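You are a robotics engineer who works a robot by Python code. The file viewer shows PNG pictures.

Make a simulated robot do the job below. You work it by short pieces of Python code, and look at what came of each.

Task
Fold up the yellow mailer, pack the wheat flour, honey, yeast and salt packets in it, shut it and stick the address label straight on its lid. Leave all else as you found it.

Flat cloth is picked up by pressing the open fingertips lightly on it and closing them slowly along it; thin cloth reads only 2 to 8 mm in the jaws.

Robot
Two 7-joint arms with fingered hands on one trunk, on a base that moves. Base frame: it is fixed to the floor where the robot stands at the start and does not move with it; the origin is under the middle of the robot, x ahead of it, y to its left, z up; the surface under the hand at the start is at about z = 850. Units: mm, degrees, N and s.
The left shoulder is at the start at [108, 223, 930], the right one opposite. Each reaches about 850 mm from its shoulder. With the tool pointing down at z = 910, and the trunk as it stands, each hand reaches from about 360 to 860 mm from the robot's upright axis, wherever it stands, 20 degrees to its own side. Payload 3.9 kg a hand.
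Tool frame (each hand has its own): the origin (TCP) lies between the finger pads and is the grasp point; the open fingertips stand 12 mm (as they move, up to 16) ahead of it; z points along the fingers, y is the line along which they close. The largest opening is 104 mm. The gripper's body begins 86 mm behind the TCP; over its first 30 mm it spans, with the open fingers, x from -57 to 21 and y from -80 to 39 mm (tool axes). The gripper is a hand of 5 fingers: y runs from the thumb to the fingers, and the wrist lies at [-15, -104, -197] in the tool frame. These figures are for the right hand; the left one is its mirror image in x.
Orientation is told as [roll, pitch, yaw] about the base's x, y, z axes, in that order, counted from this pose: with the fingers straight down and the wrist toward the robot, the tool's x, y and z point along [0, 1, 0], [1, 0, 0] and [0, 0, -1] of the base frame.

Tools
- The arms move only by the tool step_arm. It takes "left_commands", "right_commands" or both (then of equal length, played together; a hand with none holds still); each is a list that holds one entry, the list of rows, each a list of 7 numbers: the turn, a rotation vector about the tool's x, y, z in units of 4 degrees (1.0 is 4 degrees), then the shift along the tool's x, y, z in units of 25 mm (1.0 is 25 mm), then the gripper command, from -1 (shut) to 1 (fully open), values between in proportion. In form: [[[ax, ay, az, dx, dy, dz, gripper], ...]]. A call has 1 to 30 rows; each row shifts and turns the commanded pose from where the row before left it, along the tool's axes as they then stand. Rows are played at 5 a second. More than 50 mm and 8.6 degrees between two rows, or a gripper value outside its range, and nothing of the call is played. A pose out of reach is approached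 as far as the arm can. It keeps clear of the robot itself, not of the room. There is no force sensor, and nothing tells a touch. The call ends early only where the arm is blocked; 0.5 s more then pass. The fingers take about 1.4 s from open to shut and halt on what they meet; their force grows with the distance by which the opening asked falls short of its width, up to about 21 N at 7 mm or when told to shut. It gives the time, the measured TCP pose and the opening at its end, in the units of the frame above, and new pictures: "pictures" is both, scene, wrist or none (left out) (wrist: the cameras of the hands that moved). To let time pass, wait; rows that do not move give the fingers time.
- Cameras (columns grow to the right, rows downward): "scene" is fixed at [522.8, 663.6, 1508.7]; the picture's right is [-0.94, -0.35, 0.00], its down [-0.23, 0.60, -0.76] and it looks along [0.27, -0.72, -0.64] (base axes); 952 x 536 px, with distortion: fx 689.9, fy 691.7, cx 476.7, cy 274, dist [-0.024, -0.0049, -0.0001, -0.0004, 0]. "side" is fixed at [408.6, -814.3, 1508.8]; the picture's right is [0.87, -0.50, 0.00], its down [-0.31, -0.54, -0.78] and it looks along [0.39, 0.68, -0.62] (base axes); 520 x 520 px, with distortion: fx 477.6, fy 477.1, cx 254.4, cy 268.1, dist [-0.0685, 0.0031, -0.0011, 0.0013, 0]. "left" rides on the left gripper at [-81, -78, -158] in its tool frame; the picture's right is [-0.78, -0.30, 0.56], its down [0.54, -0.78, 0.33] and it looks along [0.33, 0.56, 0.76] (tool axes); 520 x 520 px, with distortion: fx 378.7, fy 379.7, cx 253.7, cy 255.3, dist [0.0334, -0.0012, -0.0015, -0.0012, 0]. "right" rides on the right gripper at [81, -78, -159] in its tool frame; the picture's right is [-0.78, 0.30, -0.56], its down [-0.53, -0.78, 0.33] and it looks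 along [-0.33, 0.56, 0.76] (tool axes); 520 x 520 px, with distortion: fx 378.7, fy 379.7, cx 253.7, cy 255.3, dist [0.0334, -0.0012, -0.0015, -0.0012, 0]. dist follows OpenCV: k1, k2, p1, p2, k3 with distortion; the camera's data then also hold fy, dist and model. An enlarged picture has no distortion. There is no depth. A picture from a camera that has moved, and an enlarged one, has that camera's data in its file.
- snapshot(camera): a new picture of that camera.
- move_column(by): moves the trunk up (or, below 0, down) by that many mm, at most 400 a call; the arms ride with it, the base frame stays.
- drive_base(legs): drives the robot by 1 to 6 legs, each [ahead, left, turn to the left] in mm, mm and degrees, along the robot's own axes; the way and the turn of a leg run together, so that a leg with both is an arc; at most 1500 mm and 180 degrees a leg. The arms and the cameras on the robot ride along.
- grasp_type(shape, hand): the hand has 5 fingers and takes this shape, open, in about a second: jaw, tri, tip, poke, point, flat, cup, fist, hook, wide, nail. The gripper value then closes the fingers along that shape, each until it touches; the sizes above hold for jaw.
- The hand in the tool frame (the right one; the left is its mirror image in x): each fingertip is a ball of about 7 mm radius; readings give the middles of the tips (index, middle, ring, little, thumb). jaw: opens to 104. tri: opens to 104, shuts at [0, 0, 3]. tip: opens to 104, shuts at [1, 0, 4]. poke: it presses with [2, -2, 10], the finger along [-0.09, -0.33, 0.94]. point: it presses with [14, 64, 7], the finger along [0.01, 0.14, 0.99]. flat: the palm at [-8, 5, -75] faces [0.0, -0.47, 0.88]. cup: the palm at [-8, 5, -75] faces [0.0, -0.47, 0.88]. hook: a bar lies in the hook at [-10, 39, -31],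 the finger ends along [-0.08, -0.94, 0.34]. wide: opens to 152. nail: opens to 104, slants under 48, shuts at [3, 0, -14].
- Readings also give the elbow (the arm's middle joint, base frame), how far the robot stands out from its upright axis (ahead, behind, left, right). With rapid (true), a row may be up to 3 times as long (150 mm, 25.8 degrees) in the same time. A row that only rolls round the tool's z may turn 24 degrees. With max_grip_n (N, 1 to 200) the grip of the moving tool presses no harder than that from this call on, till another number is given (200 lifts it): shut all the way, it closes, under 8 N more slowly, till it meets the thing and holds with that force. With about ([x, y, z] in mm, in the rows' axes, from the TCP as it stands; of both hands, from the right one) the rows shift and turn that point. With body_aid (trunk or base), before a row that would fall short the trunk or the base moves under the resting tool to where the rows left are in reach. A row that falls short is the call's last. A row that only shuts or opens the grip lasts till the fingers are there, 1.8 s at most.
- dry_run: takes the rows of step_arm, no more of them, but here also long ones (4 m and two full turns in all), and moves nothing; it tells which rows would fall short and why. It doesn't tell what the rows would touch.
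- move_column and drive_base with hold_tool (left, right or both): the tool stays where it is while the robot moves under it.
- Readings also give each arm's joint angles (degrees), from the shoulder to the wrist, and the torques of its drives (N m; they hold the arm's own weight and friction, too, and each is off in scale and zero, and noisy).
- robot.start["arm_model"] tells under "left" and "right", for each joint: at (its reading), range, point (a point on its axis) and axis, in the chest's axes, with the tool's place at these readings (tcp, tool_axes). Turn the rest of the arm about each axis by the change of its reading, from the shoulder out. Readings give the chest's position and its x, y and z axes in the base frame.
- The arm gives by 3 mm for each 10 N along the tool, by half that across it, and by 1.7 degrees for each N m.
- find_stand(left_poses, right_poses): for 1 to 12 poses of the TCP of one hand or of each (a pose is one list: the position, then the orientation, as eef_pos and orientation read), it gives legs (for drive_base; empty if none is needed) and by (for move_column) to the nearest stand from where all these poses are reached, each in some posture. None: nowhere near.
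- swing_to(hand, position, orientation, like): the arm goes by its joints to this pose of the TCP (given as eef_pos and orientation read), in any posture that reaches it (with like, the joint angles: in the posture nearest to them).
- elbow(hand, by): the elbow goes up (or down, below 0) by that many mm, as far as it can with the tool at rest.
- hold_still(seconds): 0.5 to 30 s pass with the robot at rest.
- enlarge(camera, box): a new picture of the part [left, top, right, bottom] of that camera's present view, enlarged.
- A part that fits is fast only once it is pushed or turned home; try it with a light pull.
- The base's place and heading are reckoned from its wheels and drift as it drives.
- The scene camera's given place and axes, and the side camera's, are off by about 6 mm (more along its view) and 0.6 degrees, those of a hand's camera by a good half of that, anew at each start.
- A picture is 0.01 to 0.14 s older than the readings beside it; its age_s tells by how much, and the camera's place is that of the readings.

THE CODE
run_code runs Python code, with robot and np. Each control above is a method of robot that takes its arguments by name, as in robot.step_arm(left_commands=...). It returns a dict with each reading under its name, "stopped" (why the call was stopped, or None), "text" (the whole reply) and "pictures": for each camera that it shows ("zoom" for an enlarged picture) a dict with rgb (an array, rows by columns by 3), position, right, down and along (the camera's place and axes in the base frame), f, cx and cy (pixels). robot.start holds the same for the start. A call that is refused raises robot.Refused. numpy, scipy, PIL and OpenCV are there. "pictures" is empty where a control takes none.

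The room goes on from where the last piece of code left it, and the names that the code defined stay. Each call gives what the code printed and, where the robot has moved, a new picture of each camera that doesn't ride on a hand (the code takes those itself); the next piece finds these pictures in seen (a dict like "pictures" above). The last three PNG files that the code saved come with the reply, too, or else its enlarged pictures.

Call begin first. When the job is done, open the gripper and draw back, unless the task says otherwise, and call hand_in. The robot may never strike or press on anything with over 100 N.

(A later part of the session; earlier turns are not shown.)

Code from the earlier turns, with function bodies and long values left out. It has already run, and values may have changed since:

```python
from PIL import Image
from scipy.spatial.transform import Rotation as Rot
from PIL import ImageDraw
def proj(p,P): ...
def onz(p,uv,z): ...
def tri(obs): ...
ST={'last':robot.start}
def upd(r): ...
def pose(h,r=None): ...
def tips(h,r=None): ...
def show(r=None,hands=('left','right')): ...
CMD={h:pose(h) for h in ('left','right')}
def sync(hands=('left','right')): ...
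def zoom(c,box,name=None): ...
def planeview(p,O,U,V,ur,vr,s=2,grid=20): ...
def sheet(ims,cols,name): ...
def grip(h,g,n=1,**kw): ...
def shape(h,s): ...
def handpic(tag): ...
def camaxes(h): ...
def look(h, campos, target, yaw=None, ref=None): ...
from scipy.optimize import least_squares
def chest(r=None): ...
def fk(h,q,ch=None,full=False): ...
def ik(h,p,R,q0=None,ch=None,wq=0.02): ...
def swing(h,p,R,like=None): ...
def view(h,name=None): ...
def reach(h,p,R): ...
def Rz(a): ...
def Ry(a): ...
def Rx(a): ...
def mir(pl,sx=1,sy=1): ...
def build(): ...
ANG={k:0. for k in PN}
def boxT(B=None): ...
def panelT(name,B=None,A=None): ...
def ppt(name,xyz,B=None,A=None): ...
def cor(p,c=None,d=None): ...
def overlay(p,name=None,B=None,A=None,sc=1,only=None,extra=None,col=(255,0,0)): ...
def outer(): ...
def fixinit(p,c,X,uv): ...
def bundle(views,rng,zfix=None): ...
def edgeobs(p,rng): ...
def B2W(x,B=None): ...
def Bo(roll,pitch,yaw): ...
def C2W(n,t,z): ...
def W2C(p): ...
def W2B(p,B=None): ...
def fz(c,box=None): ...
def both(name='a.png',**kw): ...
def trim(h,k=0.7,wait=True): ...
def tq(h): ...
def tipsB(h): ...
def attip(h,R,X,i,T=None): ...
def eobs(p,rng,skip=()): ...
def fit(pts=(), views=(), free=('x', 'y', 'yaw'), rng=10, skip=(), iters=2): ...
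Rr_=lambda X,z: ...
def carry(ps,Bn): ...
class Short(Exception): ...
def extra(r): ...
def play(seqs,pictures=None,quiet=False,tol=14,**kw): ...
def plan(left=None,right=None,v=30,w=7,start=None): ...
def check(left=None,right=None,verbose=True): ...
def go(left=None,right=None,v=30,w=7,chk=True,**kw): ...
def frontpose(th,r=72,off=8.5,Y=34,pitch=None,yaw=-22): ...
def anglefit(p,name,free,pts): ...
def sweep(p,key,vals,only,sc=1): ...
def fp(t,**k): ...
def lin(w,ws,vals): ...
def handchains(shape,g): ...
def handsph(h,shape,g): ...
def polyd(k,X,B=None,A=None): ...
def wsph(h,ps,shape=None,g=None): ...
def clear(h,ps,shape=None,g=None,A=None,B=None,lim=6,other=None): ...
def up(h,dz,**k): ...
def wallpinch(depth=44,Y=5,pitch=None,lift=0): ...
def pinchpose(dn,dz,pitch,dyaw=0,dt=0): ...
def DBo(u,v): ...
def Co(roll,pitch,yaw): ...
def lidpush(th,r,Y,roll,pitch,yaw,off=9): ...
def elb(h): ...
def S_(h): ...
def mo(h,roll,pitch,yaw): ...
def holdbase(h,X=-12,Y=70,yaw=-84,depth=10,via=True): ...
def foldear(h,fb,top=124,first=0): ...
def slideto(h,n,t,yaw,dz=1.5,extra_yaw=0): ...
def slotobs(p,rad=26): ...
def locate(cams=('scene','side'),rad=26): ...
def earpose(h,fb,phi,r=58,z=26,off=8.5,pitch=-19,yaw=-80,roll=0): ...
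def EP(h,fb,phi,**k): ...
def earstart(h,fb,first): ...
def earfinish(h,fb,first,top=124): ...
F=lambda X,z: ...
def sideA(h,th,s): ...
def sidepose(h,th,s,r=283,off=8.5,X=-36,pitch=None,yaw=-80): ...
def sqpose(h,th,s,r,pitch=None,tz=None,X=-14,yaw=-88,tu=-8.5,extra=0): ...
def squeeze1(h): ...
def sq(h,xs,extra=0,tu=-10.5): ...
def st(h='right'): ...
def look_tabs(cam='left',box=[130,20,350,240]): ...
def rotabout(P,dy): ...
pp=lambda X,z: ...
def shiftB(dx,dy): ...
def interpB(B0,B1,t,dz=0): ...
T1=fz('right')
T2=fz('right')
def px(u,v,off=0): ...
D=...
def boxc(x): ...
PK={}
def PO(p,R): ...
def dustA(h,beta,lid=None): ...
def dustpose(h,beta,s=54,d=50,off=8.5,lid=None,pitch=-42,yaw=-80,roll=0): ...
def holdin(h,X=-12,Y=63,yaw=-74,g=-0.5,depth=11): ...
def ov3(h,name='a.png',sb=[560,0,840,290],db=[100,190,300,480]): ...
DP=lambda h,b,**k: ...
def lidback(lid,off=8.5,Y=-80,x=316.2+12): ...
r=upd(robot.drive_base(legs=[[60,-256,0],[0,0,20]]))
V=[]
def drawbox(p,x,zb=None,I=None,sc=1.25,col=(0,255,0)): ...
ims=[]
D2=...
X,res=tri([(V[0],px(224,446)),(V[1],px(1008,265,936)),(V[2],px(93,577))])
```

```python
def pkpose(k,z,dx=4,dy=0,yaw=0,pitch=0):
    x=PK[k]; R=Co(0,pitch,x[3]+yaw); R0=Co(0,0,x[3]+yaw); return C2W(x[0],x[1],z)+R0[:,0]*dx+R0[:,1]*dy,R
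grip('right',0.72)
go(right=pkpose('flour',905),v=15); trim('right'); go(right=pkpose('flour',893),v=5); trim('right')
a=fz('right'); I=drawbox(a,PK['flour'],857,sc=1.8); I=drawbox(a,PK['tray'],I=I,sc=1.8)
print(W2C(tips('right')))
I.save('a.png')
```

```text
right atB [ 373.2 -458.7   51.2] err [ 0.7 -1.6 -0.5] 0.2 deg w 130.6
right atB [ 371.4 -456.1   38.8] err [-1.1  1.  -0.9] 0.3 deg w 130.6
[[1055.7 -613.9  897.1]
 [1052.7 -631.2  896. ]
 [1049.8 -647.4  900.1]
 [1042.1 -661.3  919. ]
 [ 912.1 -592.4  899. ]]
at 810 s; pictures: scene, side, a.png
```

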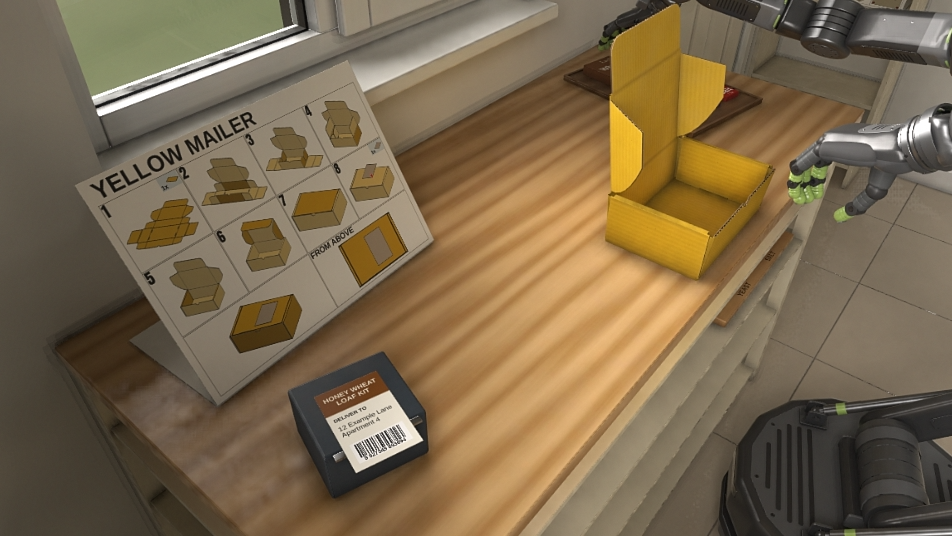

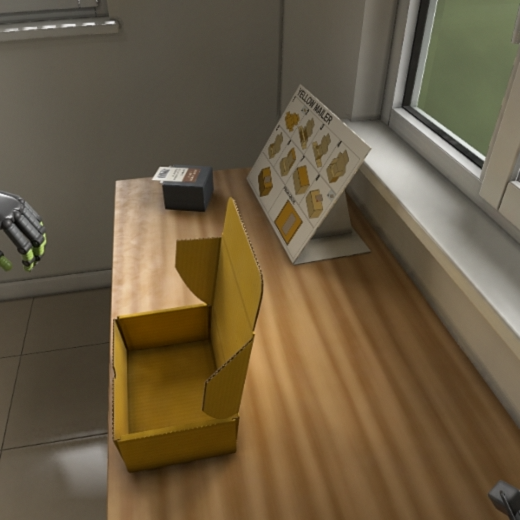

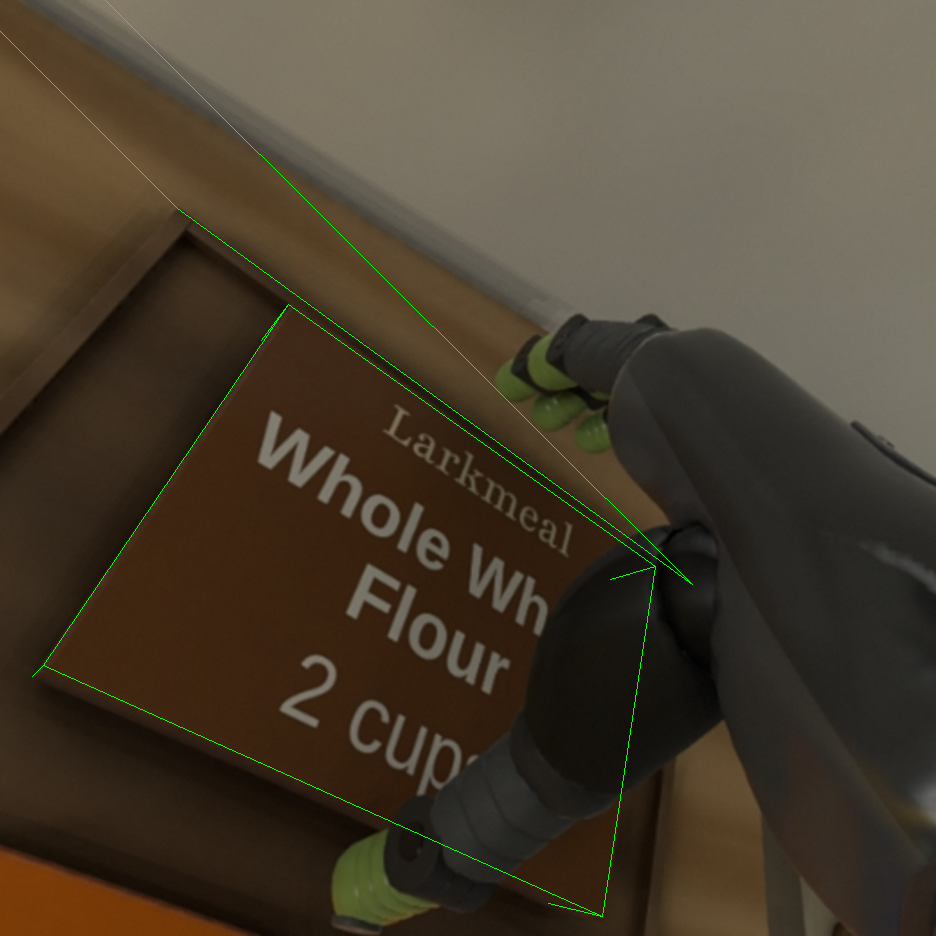

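```python
go(right=pkpose('flour',871.5),v=4); t0=tq('right'); print(W2C(tips('right')))
r=grip('right',0.56); r=grip('right',0.36,n=3); print(r['right_width'],r['right_fingertips'])
a=fz('right')
go(right=(CMD['right'][0]+[0,0,35],None),v=5); r=ST['last']; print(r['right_width'],r['right_fingertips'],tq('right')-t0)
b=fz('right'); sheet([Image.fromarray(a['rgb']),Image.fromarray(b['rgb']),Image.fromarray(fz('scene',[560,10,640,100])['rgb']).crop((200,0,720,520))],3,'a.png')
```

```text
right atB [ 372.7 -458.8   19.3] err [ 0.2 -1.7  1.1] 0.3 deg w 130.6
[[1056.9 -616.5  877.6]
 [1053.9 -633.7  876.5]
 [1051.  -650.   880.6]
 [1043.4 -663.9  899.5]
 [ 913.3 -595.   879.5]]
110.5 [[6.0, 65.3, 0.0], [-11.5, 63.9, 0.8], [-27.3, 63.4, -1.4], [-42.6, 54.9, -17.6], [-0.6, -64.0, 0.6]]
right atB [ 372.  -458.6   53.4] err [-0.5 -1.5  0.2] 0.4 deg w 108.7
108.7 [[7.0, 65.0, 0.1], [-10.6, 62.9, 1.1], [-27.2, 62.7, -1.3], [-42.6, 54.9, -17.6], [0.1, -63.3, -0.3]] [ 1.8 -0.   0.4  0.5 -0.1  0.2  0. ]
at 816 s; pictures: scene, side, a.png
```

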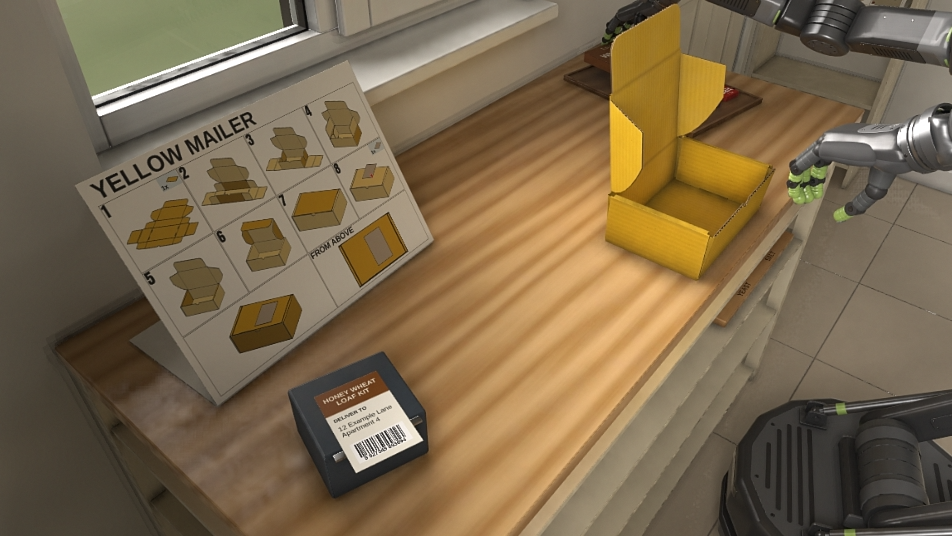

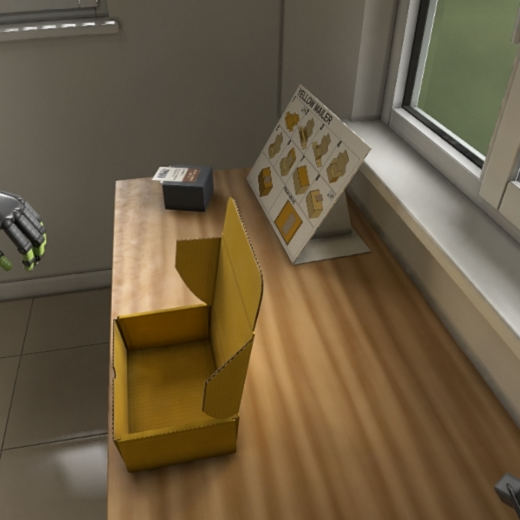

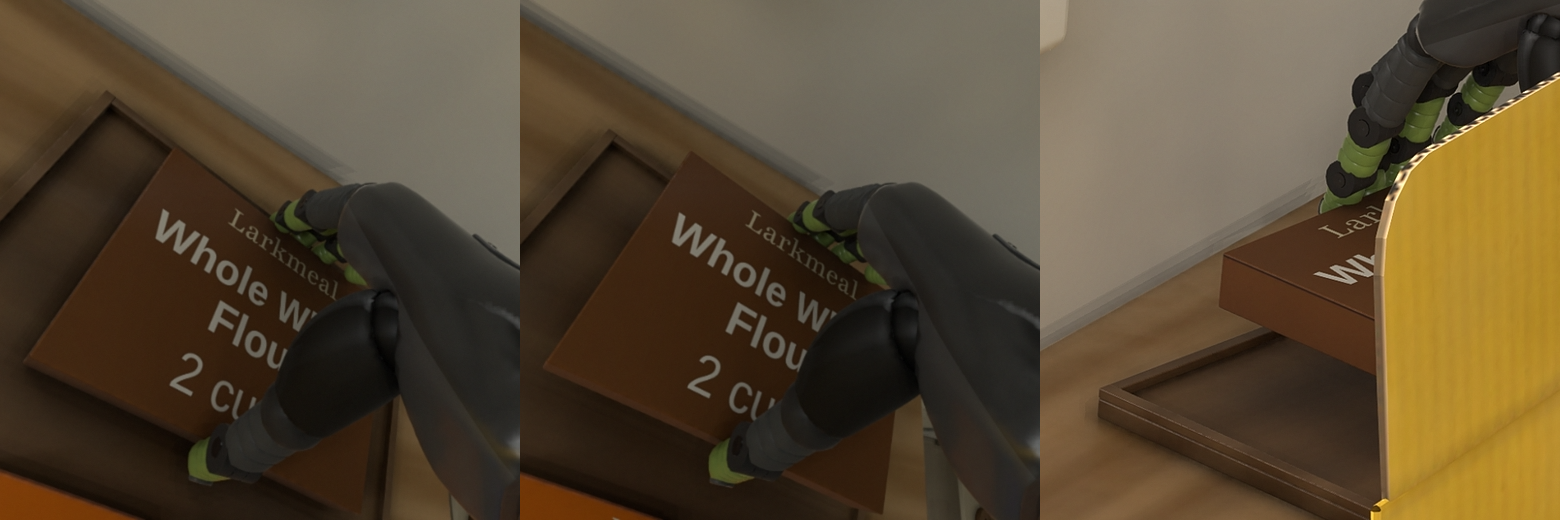

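```python
def inhand(p,pts,k,z0,dx=4,h='right'):
    # object frame: origin top centre, axes = tool axes at zero offset; returns offset and rotation in tool frame
    L,W=PK[k][4:6]; C=np.array([[L/2,W/2,0],[-L/2,W/2,0],[-L/2,-W/2,0],[L/2,-W/2,0]]); P_,R_=pose(h); x0=np.array([-dx,0,z0,0,0,0.])
    def f(x):
        X=(C@Rot.from_rotvec(np.radians(x[3:])).as_matrix().T+x[:3])@R_.T+P_
        return np.concatenate([proj(p,X[i])[0]-u for i,u in enumerate(pts) if u is not None]+[(x-x0)*[.05,.3,.3,.3,.2,.05]])
    s=least_squares(f,x0); print(s.x.round(1),np.abs(s.fun).max().round(1)); return s.x
HF=inhand(b,[(172,151),None,(361,514),(24,370)],'flour',-8.5)
go(left=(C2W(370,130,1060),Co(0,-10,-15)))
path=[(C2W(960,-605,965),Co(0,0,-11)),(C2W(760,-520,1010),Co(0,0,0)),(C2W(600,-440,1030),Co(0,0,10)),(C2W(550,-380,1030),Co(0,0,8)),(C2W(550,-250,1020),Co(0,0,3)),(C2W(565,-150,1000),Co(0,0,0)),(C2W(608,-150,985),Co(0,0,0))]
q=None; oth=wsph('left',pose('left'))
for ps in path:
    q,e,er=ik('right',*ps,q0=q); print(q.round(0),round(e,1),clear('right',ps,'wide',0.55,other=oth,lim=10))
print(check(right=path))
```

```text
[-3.4  1.3 -6.  -3.3 -2.  -0.7] 1.6
left atB [-241.6  278.6  206.8] err [ 0.4 -1.4  0.1] 0.4 deg w 28.9
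[ 80.  43. -44.  53.  40. -78.  29.] 0.0 []
[ 78.  64. -52. 111.  58. -95.  56.] 0.0 []
[ 101.   61.  -69.  138.   74. -102.   81.] 0.0 []
[120.  46. -88. 140.  81. -99. 103.] 0.0 []
[126.  18. -99. 120.  83. -93. 116.] 0.0 []
[ 123.    1. -104.   98.   83.  -89.  115.] 0.0 []
[ 121.    3. -107.   94.   80.  -86.  110.] 0.0 []
True
at 818 s; pictures: scene, side
```

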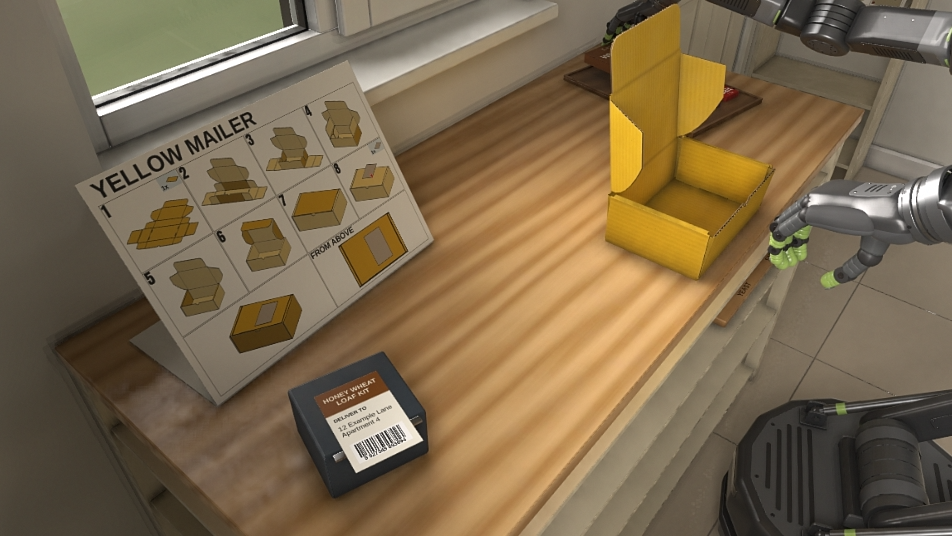

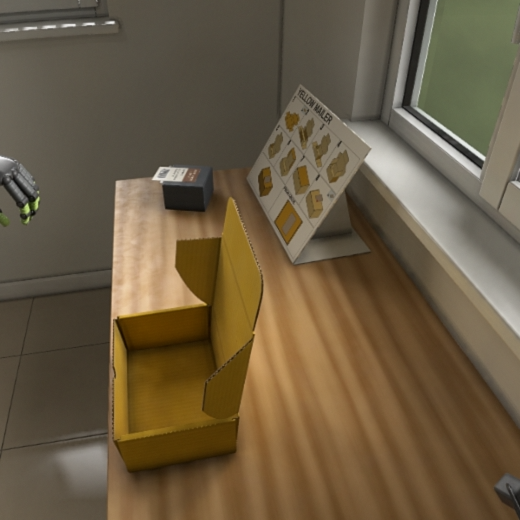

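```python
upd(robot.hold_still(seconds=2)); c=fz('right'); d=fz('right',[130,370,330,520]); st('right'); print(ST['last']['right_fingertips'])
sheet([Image.fromarray(b['rgb']),Image.fromarray(c['rgb']),Image.fromarray(d['rgb'])],3,'a.png')
Image.fromarray(np.abs(b['rgb'].astype(int)-c['rgb']).clip(0,40).astype(np.uint8)*6).save('b.png')
```

```text
w 108.0 [ 435.2 -465.    53.5  431.5 -481.1   51.   428.5 -497.7   55.3  309.7 -446.1   53.4] [19.7  3.3  2.9  3.9 -0.6  0.8  0. ]
[[5.7, 63.5, -0.2], [-10.8, 62.9, 2.3], [-27.7, 63.2, -1.9], [-42.6, 54.9, -17.6], [0.1, -63.3, -0.3]]
at 820 s; pictures: scene, side, a.png, b.png
```

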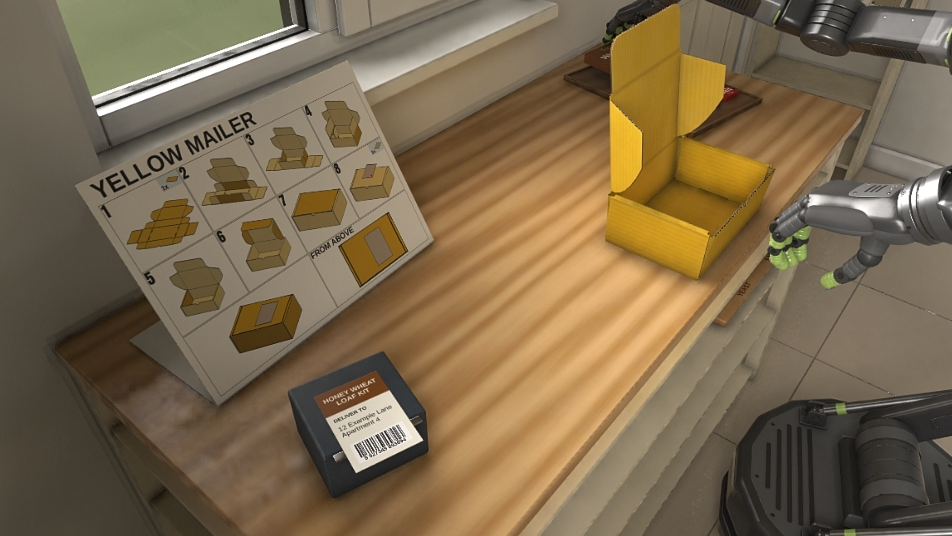

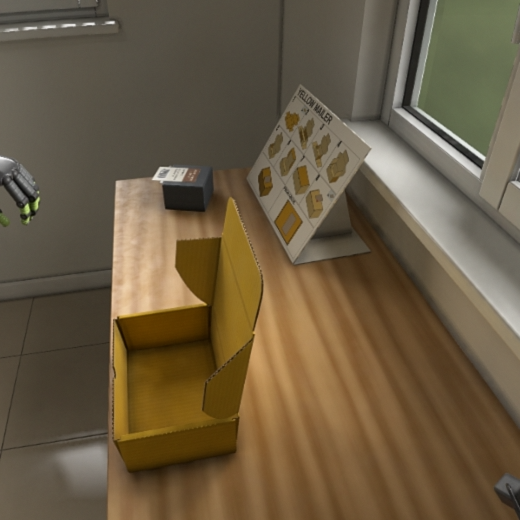

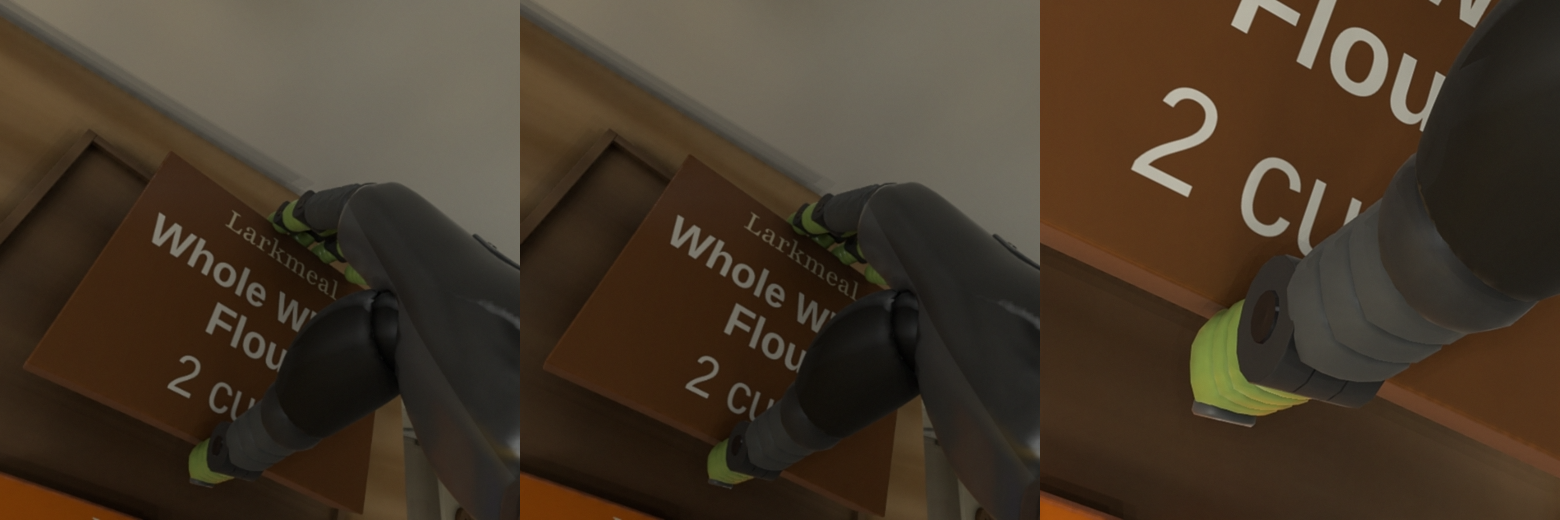

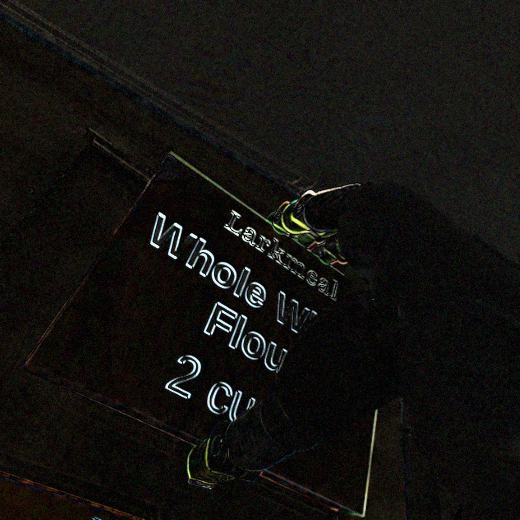

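```python
go(right=[pkpose('flour',890,dy=-8),pkpose('flour',873,dy=-8)],v=4); print(W2C(tips('right')))
grip('right',0.62,n=2); a=fz('right'); print(ST['last']['right_width'])
go(right=pkpose('flour',895,dy=-8),v=6); a=fz('right')
x=PK['flour'].copy(); x[:2]+=-8*np.array([np.cos(np.radians(x[3])),np.sin(np.radians(x[3]))])
I=drawbox(a,x,857,sc=1.8); I.save('a.png')
```

```text
right atB [ 364.  -456.7   21.3] err [-0.6 -1.1  1.6] 0.2 deg w 108.4
[[1039.4 -613.2  874.8]
 [1034.4 -629.5  871.8]
 [1031.9 -645.9  875.8]
 [1021.8 -659.   892.1]
 [ 912.6 -594.8  875. ]]
124.1
right atB [ 363.  -456.5   43.4] err [-1.6 -0.9  1.7] 0.5 deg w 124.0
at 825 s; pictures: scene, side, a.png
```

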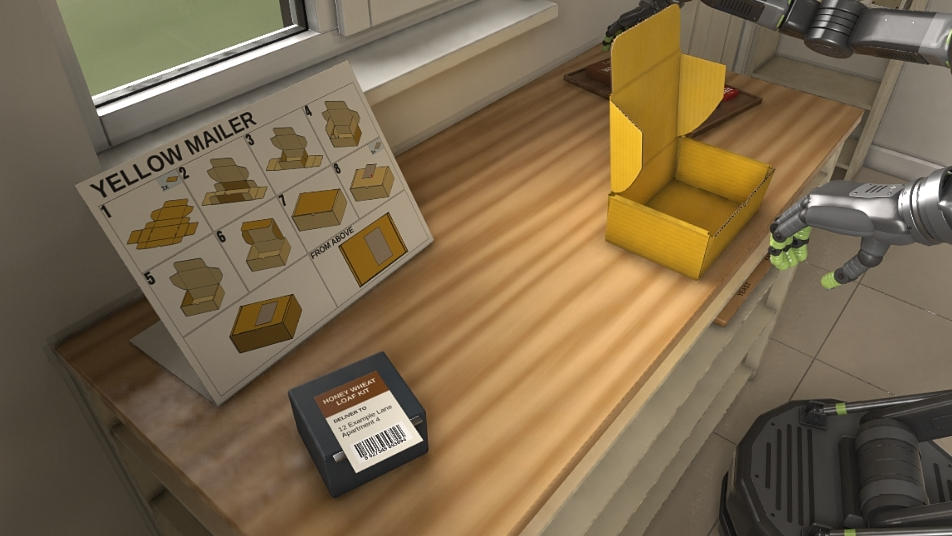

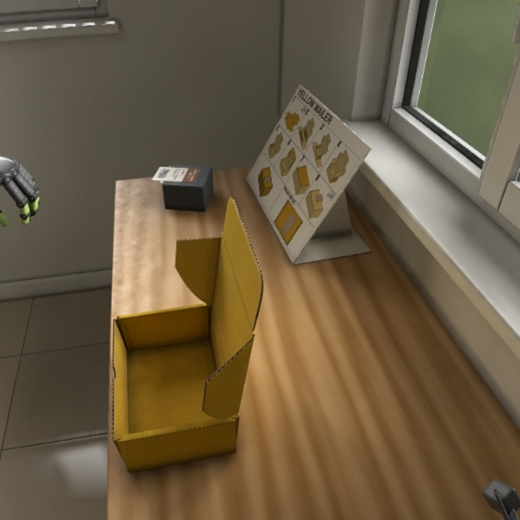

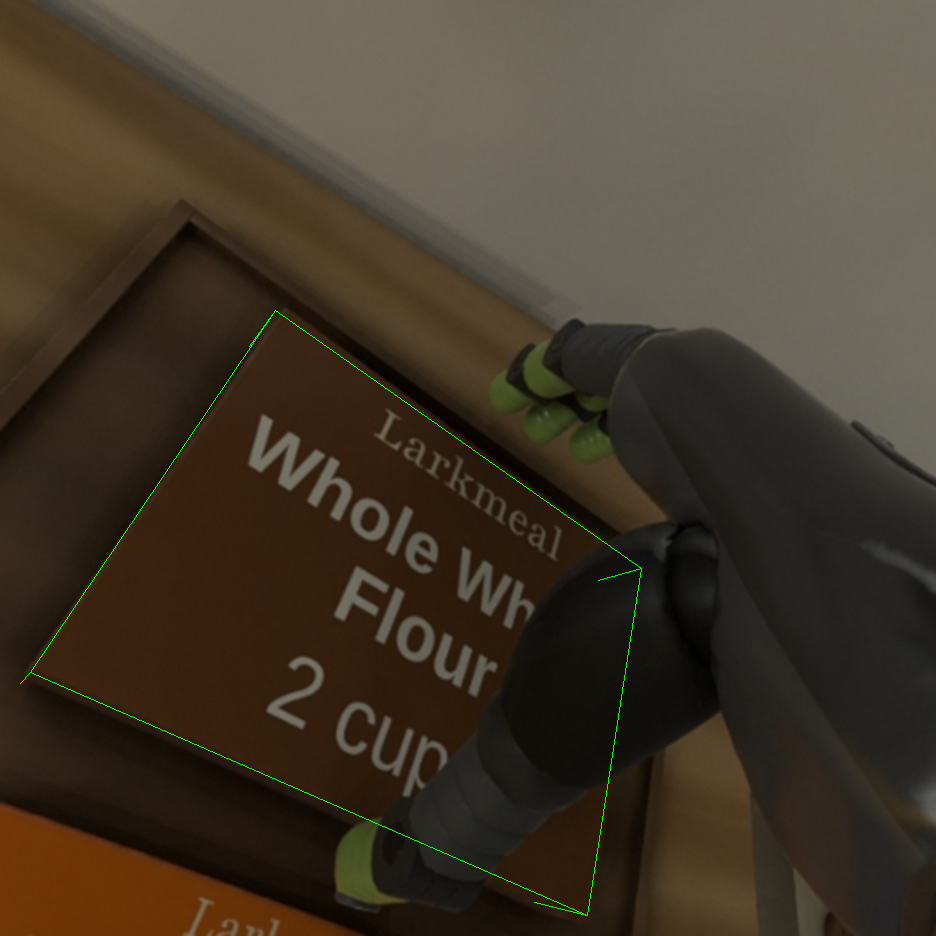

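```python
trim('right'); go(right=pkpose('flour',878,dy=-8.5),v=5); trim('right'); go(right=pkpose('flour',865,dy=-8.5),v=3); print(W2C(tips('right')))
r=grip('right',0.36,n=4,max_grip_n=14); print(r['right_width'],r['right_fingertips'])
a=fz('right')
go(right=(CMD['right'][0]+[0,0,35],None),v=5); b=fz('right')
r=upd(robot.hold_still(seconds=3)); print(r['right_width'],r['right_fingertips']); c=fz('right')
sheet([Image.fromarray(a['rgb']),Image.fromarray(c['rgb']),Image.fromarray(np.abs(b['rgb'].astype(int)-c['rgb']).clip(0,40).astype(np.uint8)*6)],3,'a.png')
```

```text
right atB [ 363.6 -456.1   24. ] err [-0.5 -0.6 -0.7] 0.4 deg w 124.0
right atB [ 363.8 -456.1   12.6] err [-0.3 -0.6  0.9] 0.4 deg w 124.0
[[1044.1 -612.7  869.1]
 [1041.4 -629.5  866.9]
 [1038.  -646.6  872.4]
 [1032.3 -660.9  890.7]
 [ 906.8 -593.3  869.7]]
114.6 [[6.1, 66.1, -0.2], [-10.3, 61.3, 1.9], [-28.1, 62.1, -1.6], [-42.8, 54.9, -17.7], [0.8, -66.0, -2.9]]
right atB [ 364.7 -454.8   46. ] err [ 0.6  0.7 -0.7] 0.3 deg w 112.2
111.3 [[6.0, 65.3, -0.7], [-11.0, 59.9, 4.0], [-27.6, 59.5, 0.1], [-42.8, 54.9, -17.7], [1.3, -67.0, -2.3]]
at 835 s; pictures: scene, side, a.png
```

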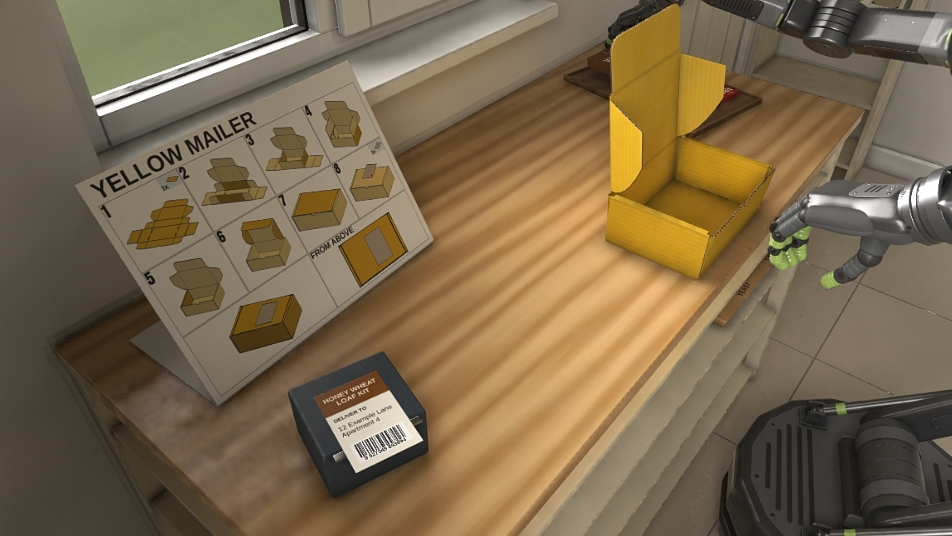

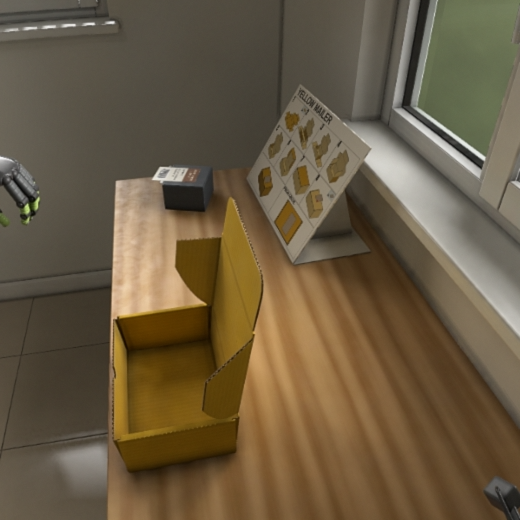

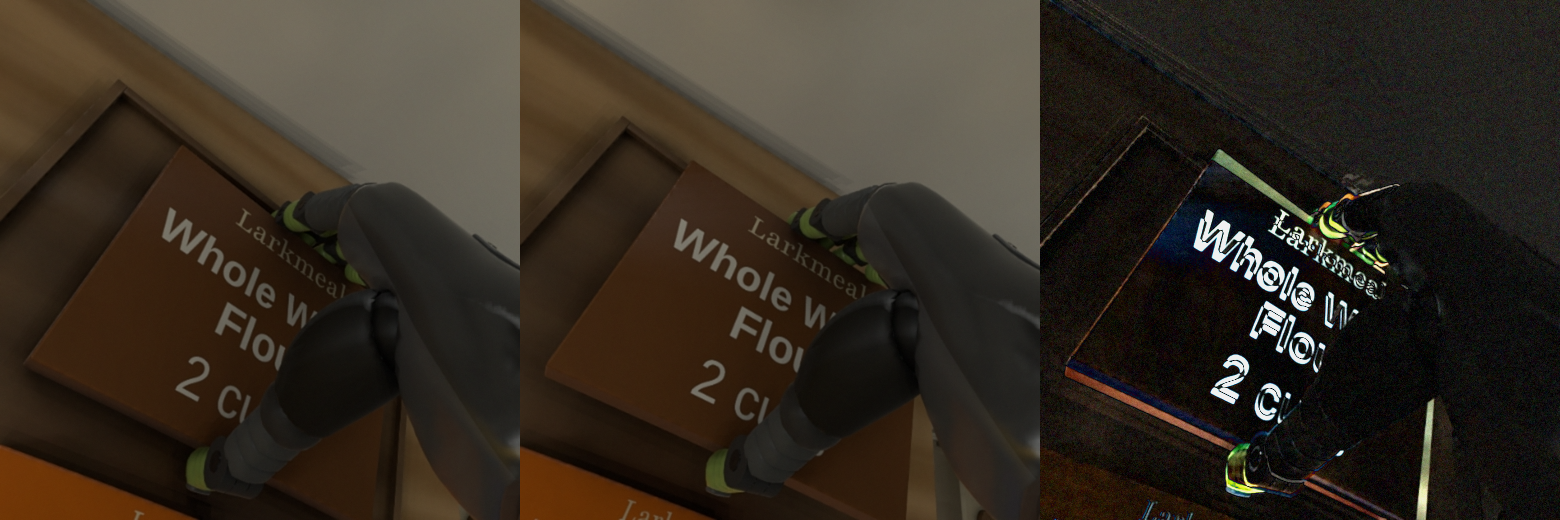

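```python
d=fz('right'); e=fz('scene',[570,20,630,90]); r=upd(robot.hold_still(seconds=1)); print(r['right_width'],r['right_fingertips']); d2=fz('right')
df=lambda a,b:Image.fromarray(np.abs(b['rgb'].astype(int)-a['rgb']).clip(0,40).astype(np.uint8)*6)
sheet([df(c,d),df(d,d2),Image.fromarray(e['rgb']).crop((200,0,720,520))],3,'a.png')
```

```text
111.3 [[6.0, 65.3, -0.7], [-11.0, 59.9, 4.0], [-27.6, 59.5, 0.1], [-42.8, 54.9, -17.7], [1.3, -67.0, -2.3]]
at 836 s; pictures: scene, side, a.png
```

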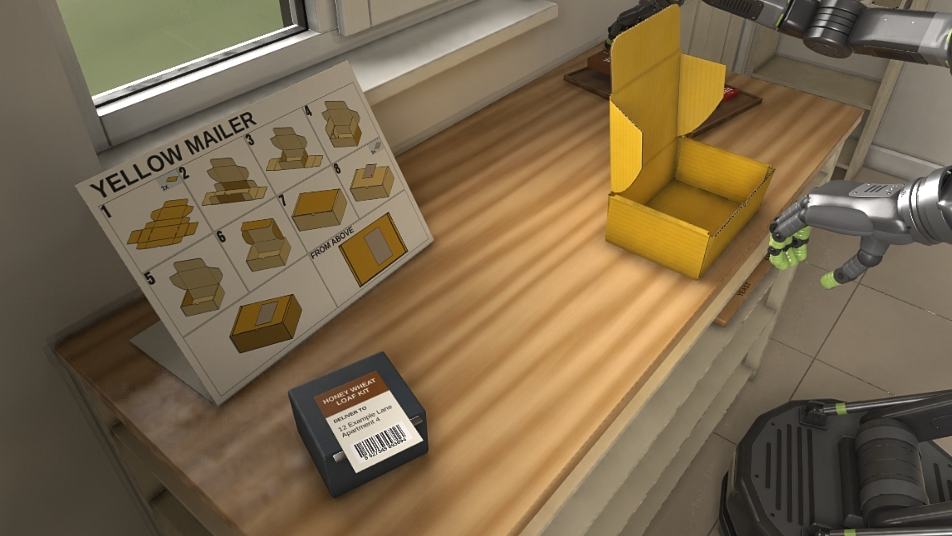

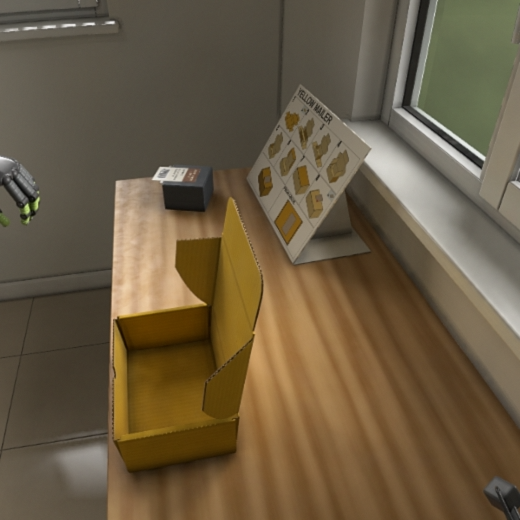

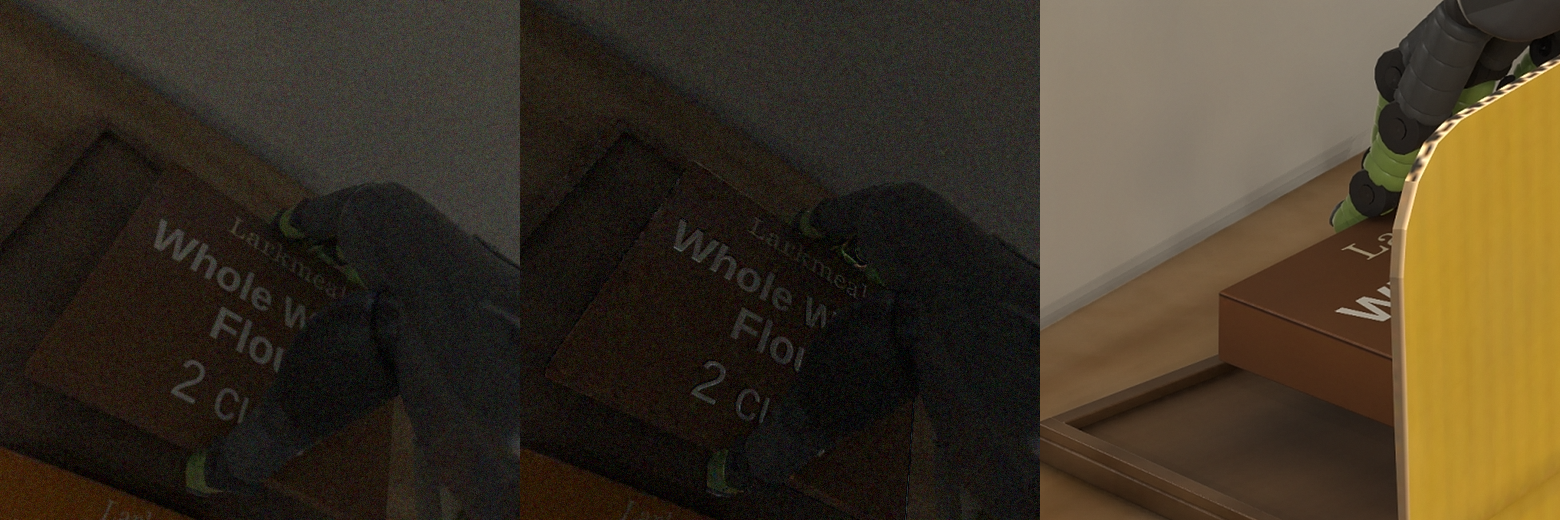

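```python
w=fz('right',[0,130,420,520]); Image.fromarray(w['rgb']).resize((1040,1040),Image.BICUBIC).save('a.png'); print(w['rgb'].shape)
```

```text
(520, 520, 3)
at 836 s; pictures: a.png
```

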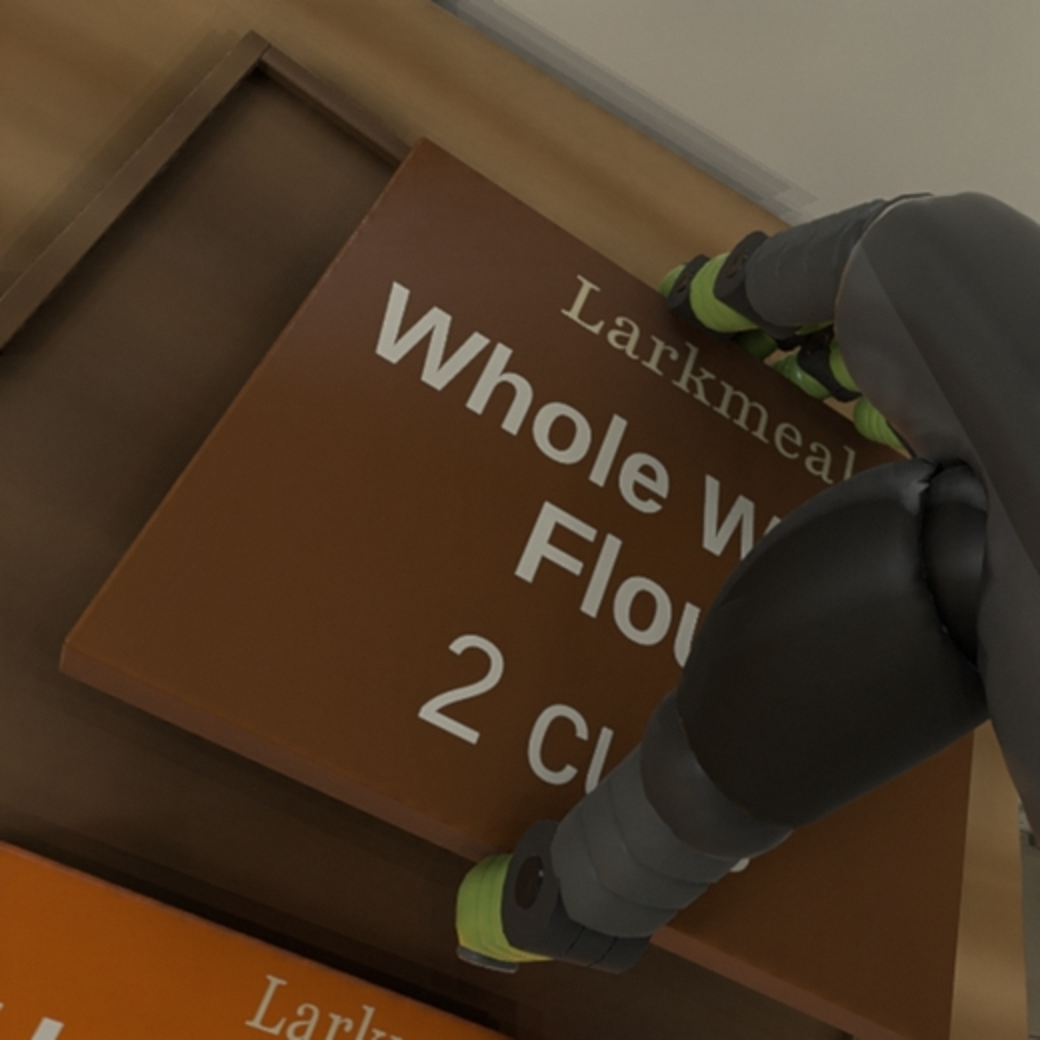

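```python
def fitobj(obs,L,W,Hh,x0,h='right',prior=(.05,.1,.1,.1,.1,.05)):
    # obs: (pic, kind, index(s), uv); corners 0..3 top FL,FR,NR,NL, 4..7 bottom
    C=np.array([[L/2,W/2,0],[-L/2,W/2,0],[-L/2,-W/2,0],[L/2,-W/2,0]]); C=np.r_[C,C+[0,0,Hh]]; P_,R_=pose(h); x0=np.array(x0,float)
    def f(x):
        X=(C@Rot.from_rotvec(np.radians(x[3:])).as_matrix().T+x[:3])@R_.T+P_; r=[]
        for p,i,uv,wt in obs:
            if np.isscalar(i): r+=list(wt*(proj(p,X[i])[0]-uv))
            else:
                a_,b_=proj(p,X[list(i)]); t=(b_-a_)/np.linalg.norm(b_-a_); e=np.array(uv)-a_; r.append(wt*(e[0]*t[1]-e[1]*t[0]))
        return np.r_[r,(x-x0)*prior]
    s=least_squares(f,x0); print(s.x.round(1),s.fun[:-6].round(1)); return s.x
hh=lambda u,v:(u/2-.25,v/2-.25)
ob=[(w,0,hh(420,137),1),(w,3,hh(63,643),1),(w,(0,1),hh(660,293),1),(w,(0,1),hh(850,420),1),(w,(1,2),hh(975,740),1),(w,(1,2),hh(945,1030),1),(w,(2,3),hh(480,856),1),(w,(2,3),hh(880,1030),1),(w,7,hh(60,670),.5),(w,(6,7),hh(660,948),.5)]
HF=fitobj(ob,163.9,115.6,26,[-4,0,-12,0,0,0])
HF=fitobj(ob+[(e,0,(379,293),.15),(e,(0,3),(552,358),.15),(e,(0,1),(495,232),.15)],163.9,115.6,26,[-4,0,-12,0,0,0])
```

```text
[ -4.   -0.5 -11.4   0.5  -6.7   1.6] [ 1.4  0.5 -1.9  1.9  0.3 -0.6 -0.1  0.6  5.  -1.4 -0.1  1.3 -1.2]
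[ -4.   -0.5 -11.2   0.5  -6.9   1.7] [ 1.2  0.9 -2.   1.9  0.5 -0.6 -0.2  0.7  5.1 -1.4  0.   1.2 -1.2  0.  -1.3 -0.1 -0.9]
at 836 s; pictures: none, as the robot has not moved
```

```python
go(right=path[:3],v=16,w=3); w1=fz('right'); print(ST['last']['right_fingertips'])
go(right=path[3:],v=16,w=3); print(ST['last']['right_fingertips']); trim('right')
ov3('right')
```

```text
right atB [ -11.9 -289.7  176.3] err [ 0.1  0.3 -0.4] 0.2 deg w 111.2
[[5.5, 63.6, 1.6], [-10.8, 60.3, 2.9], [-27.9, 59.8, -0.1], [-42.8, 54.9, -17.7], [-0.1, -65.6, -2.1]]
right atB [ -3.6  -1.3 130.1] err [ 0.4 -1.3 -1.6] 0.2 deg w 110.9
[[5.5, 63.6, 1.6], [-11.5, 60.8, 3.0], [-27.4, 61.0, -0.2], [-42.8, 54.9, -17.7], [0.0, -65.1, -2.9]]
at 850 s; pictures: scene, side, a.png
```

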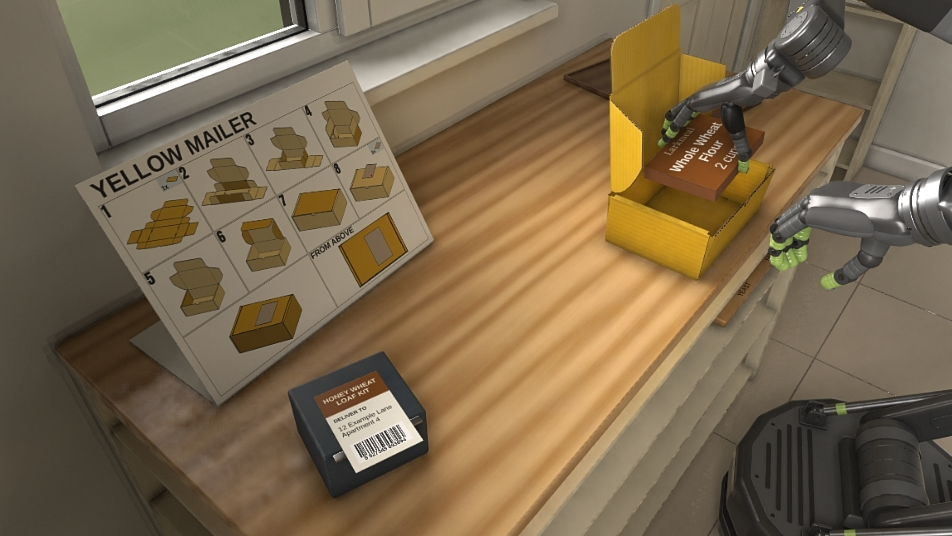

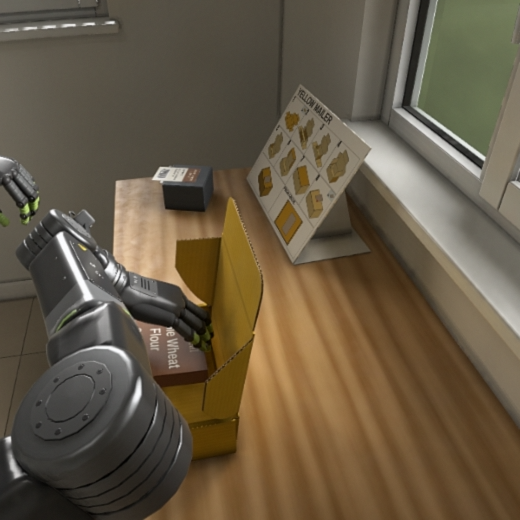

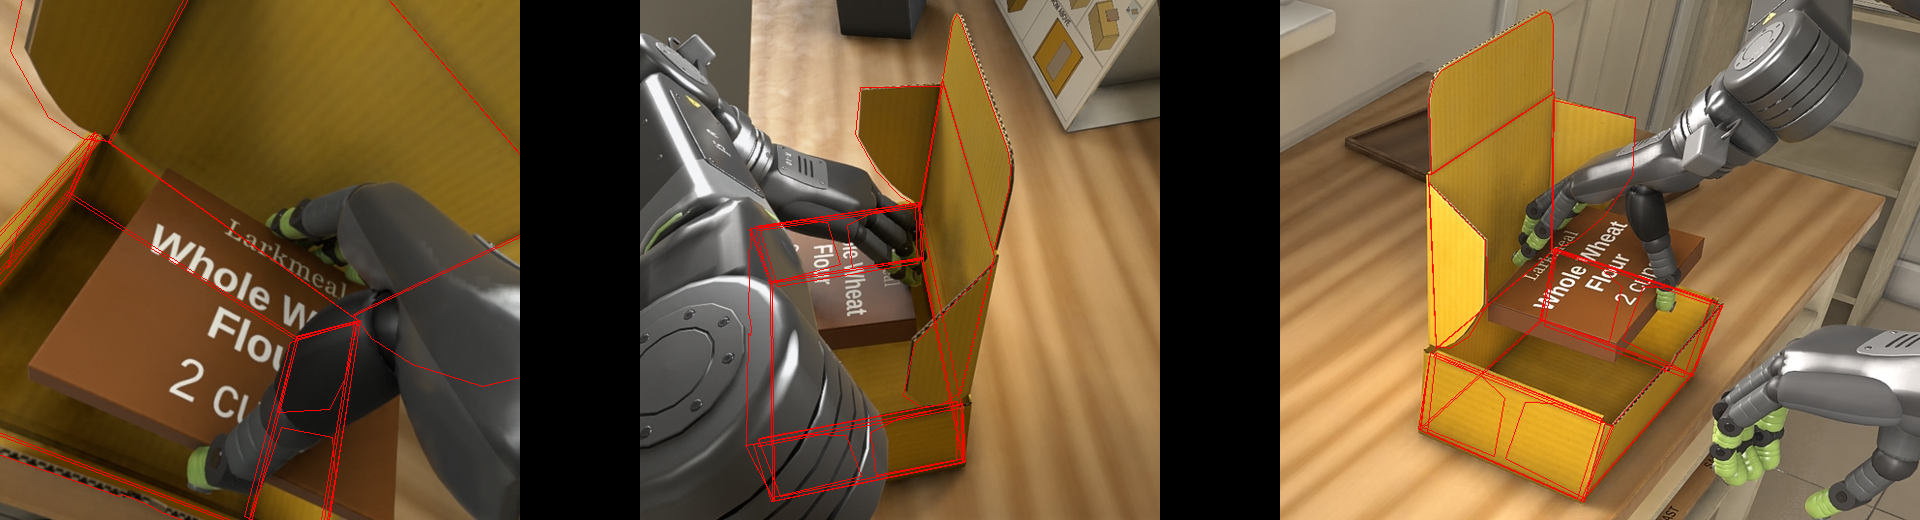

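```python
ANG['front']=86
R0=Bo(0,0,-1)
go(right=[(B2W([-1,2,110]),R0),(B2W([-1,2,70]),R0)],v=6); ov3('right','b.png')
go(right=[(B2W([-1,2,30]),R0)],v=5); print(tipsB('right'),tq('right')); ov3('right')
```

```text
right atB [-1.7  2.2 69.7] err [-0.7  0.2 -0.3] 18.4 deg w 111.0
right atB [ 0.2  4.  29.9] err [ 1.2  2.  -0.1] 18.5 deg w 111.2
[[ 62.  -12.1  28.1]
 [ 53.7 -27.2  26.7]
 [ 48.6 -42.2  29.9]
 [ 37.7 -54.7  47.5]
 [-60.4  25.4  32. ]] [17.3  0.3  5.7 -1.8 -1.2 -0.4  0. ]
at 855 s; pictures: scene, side, b.png, a.png
```

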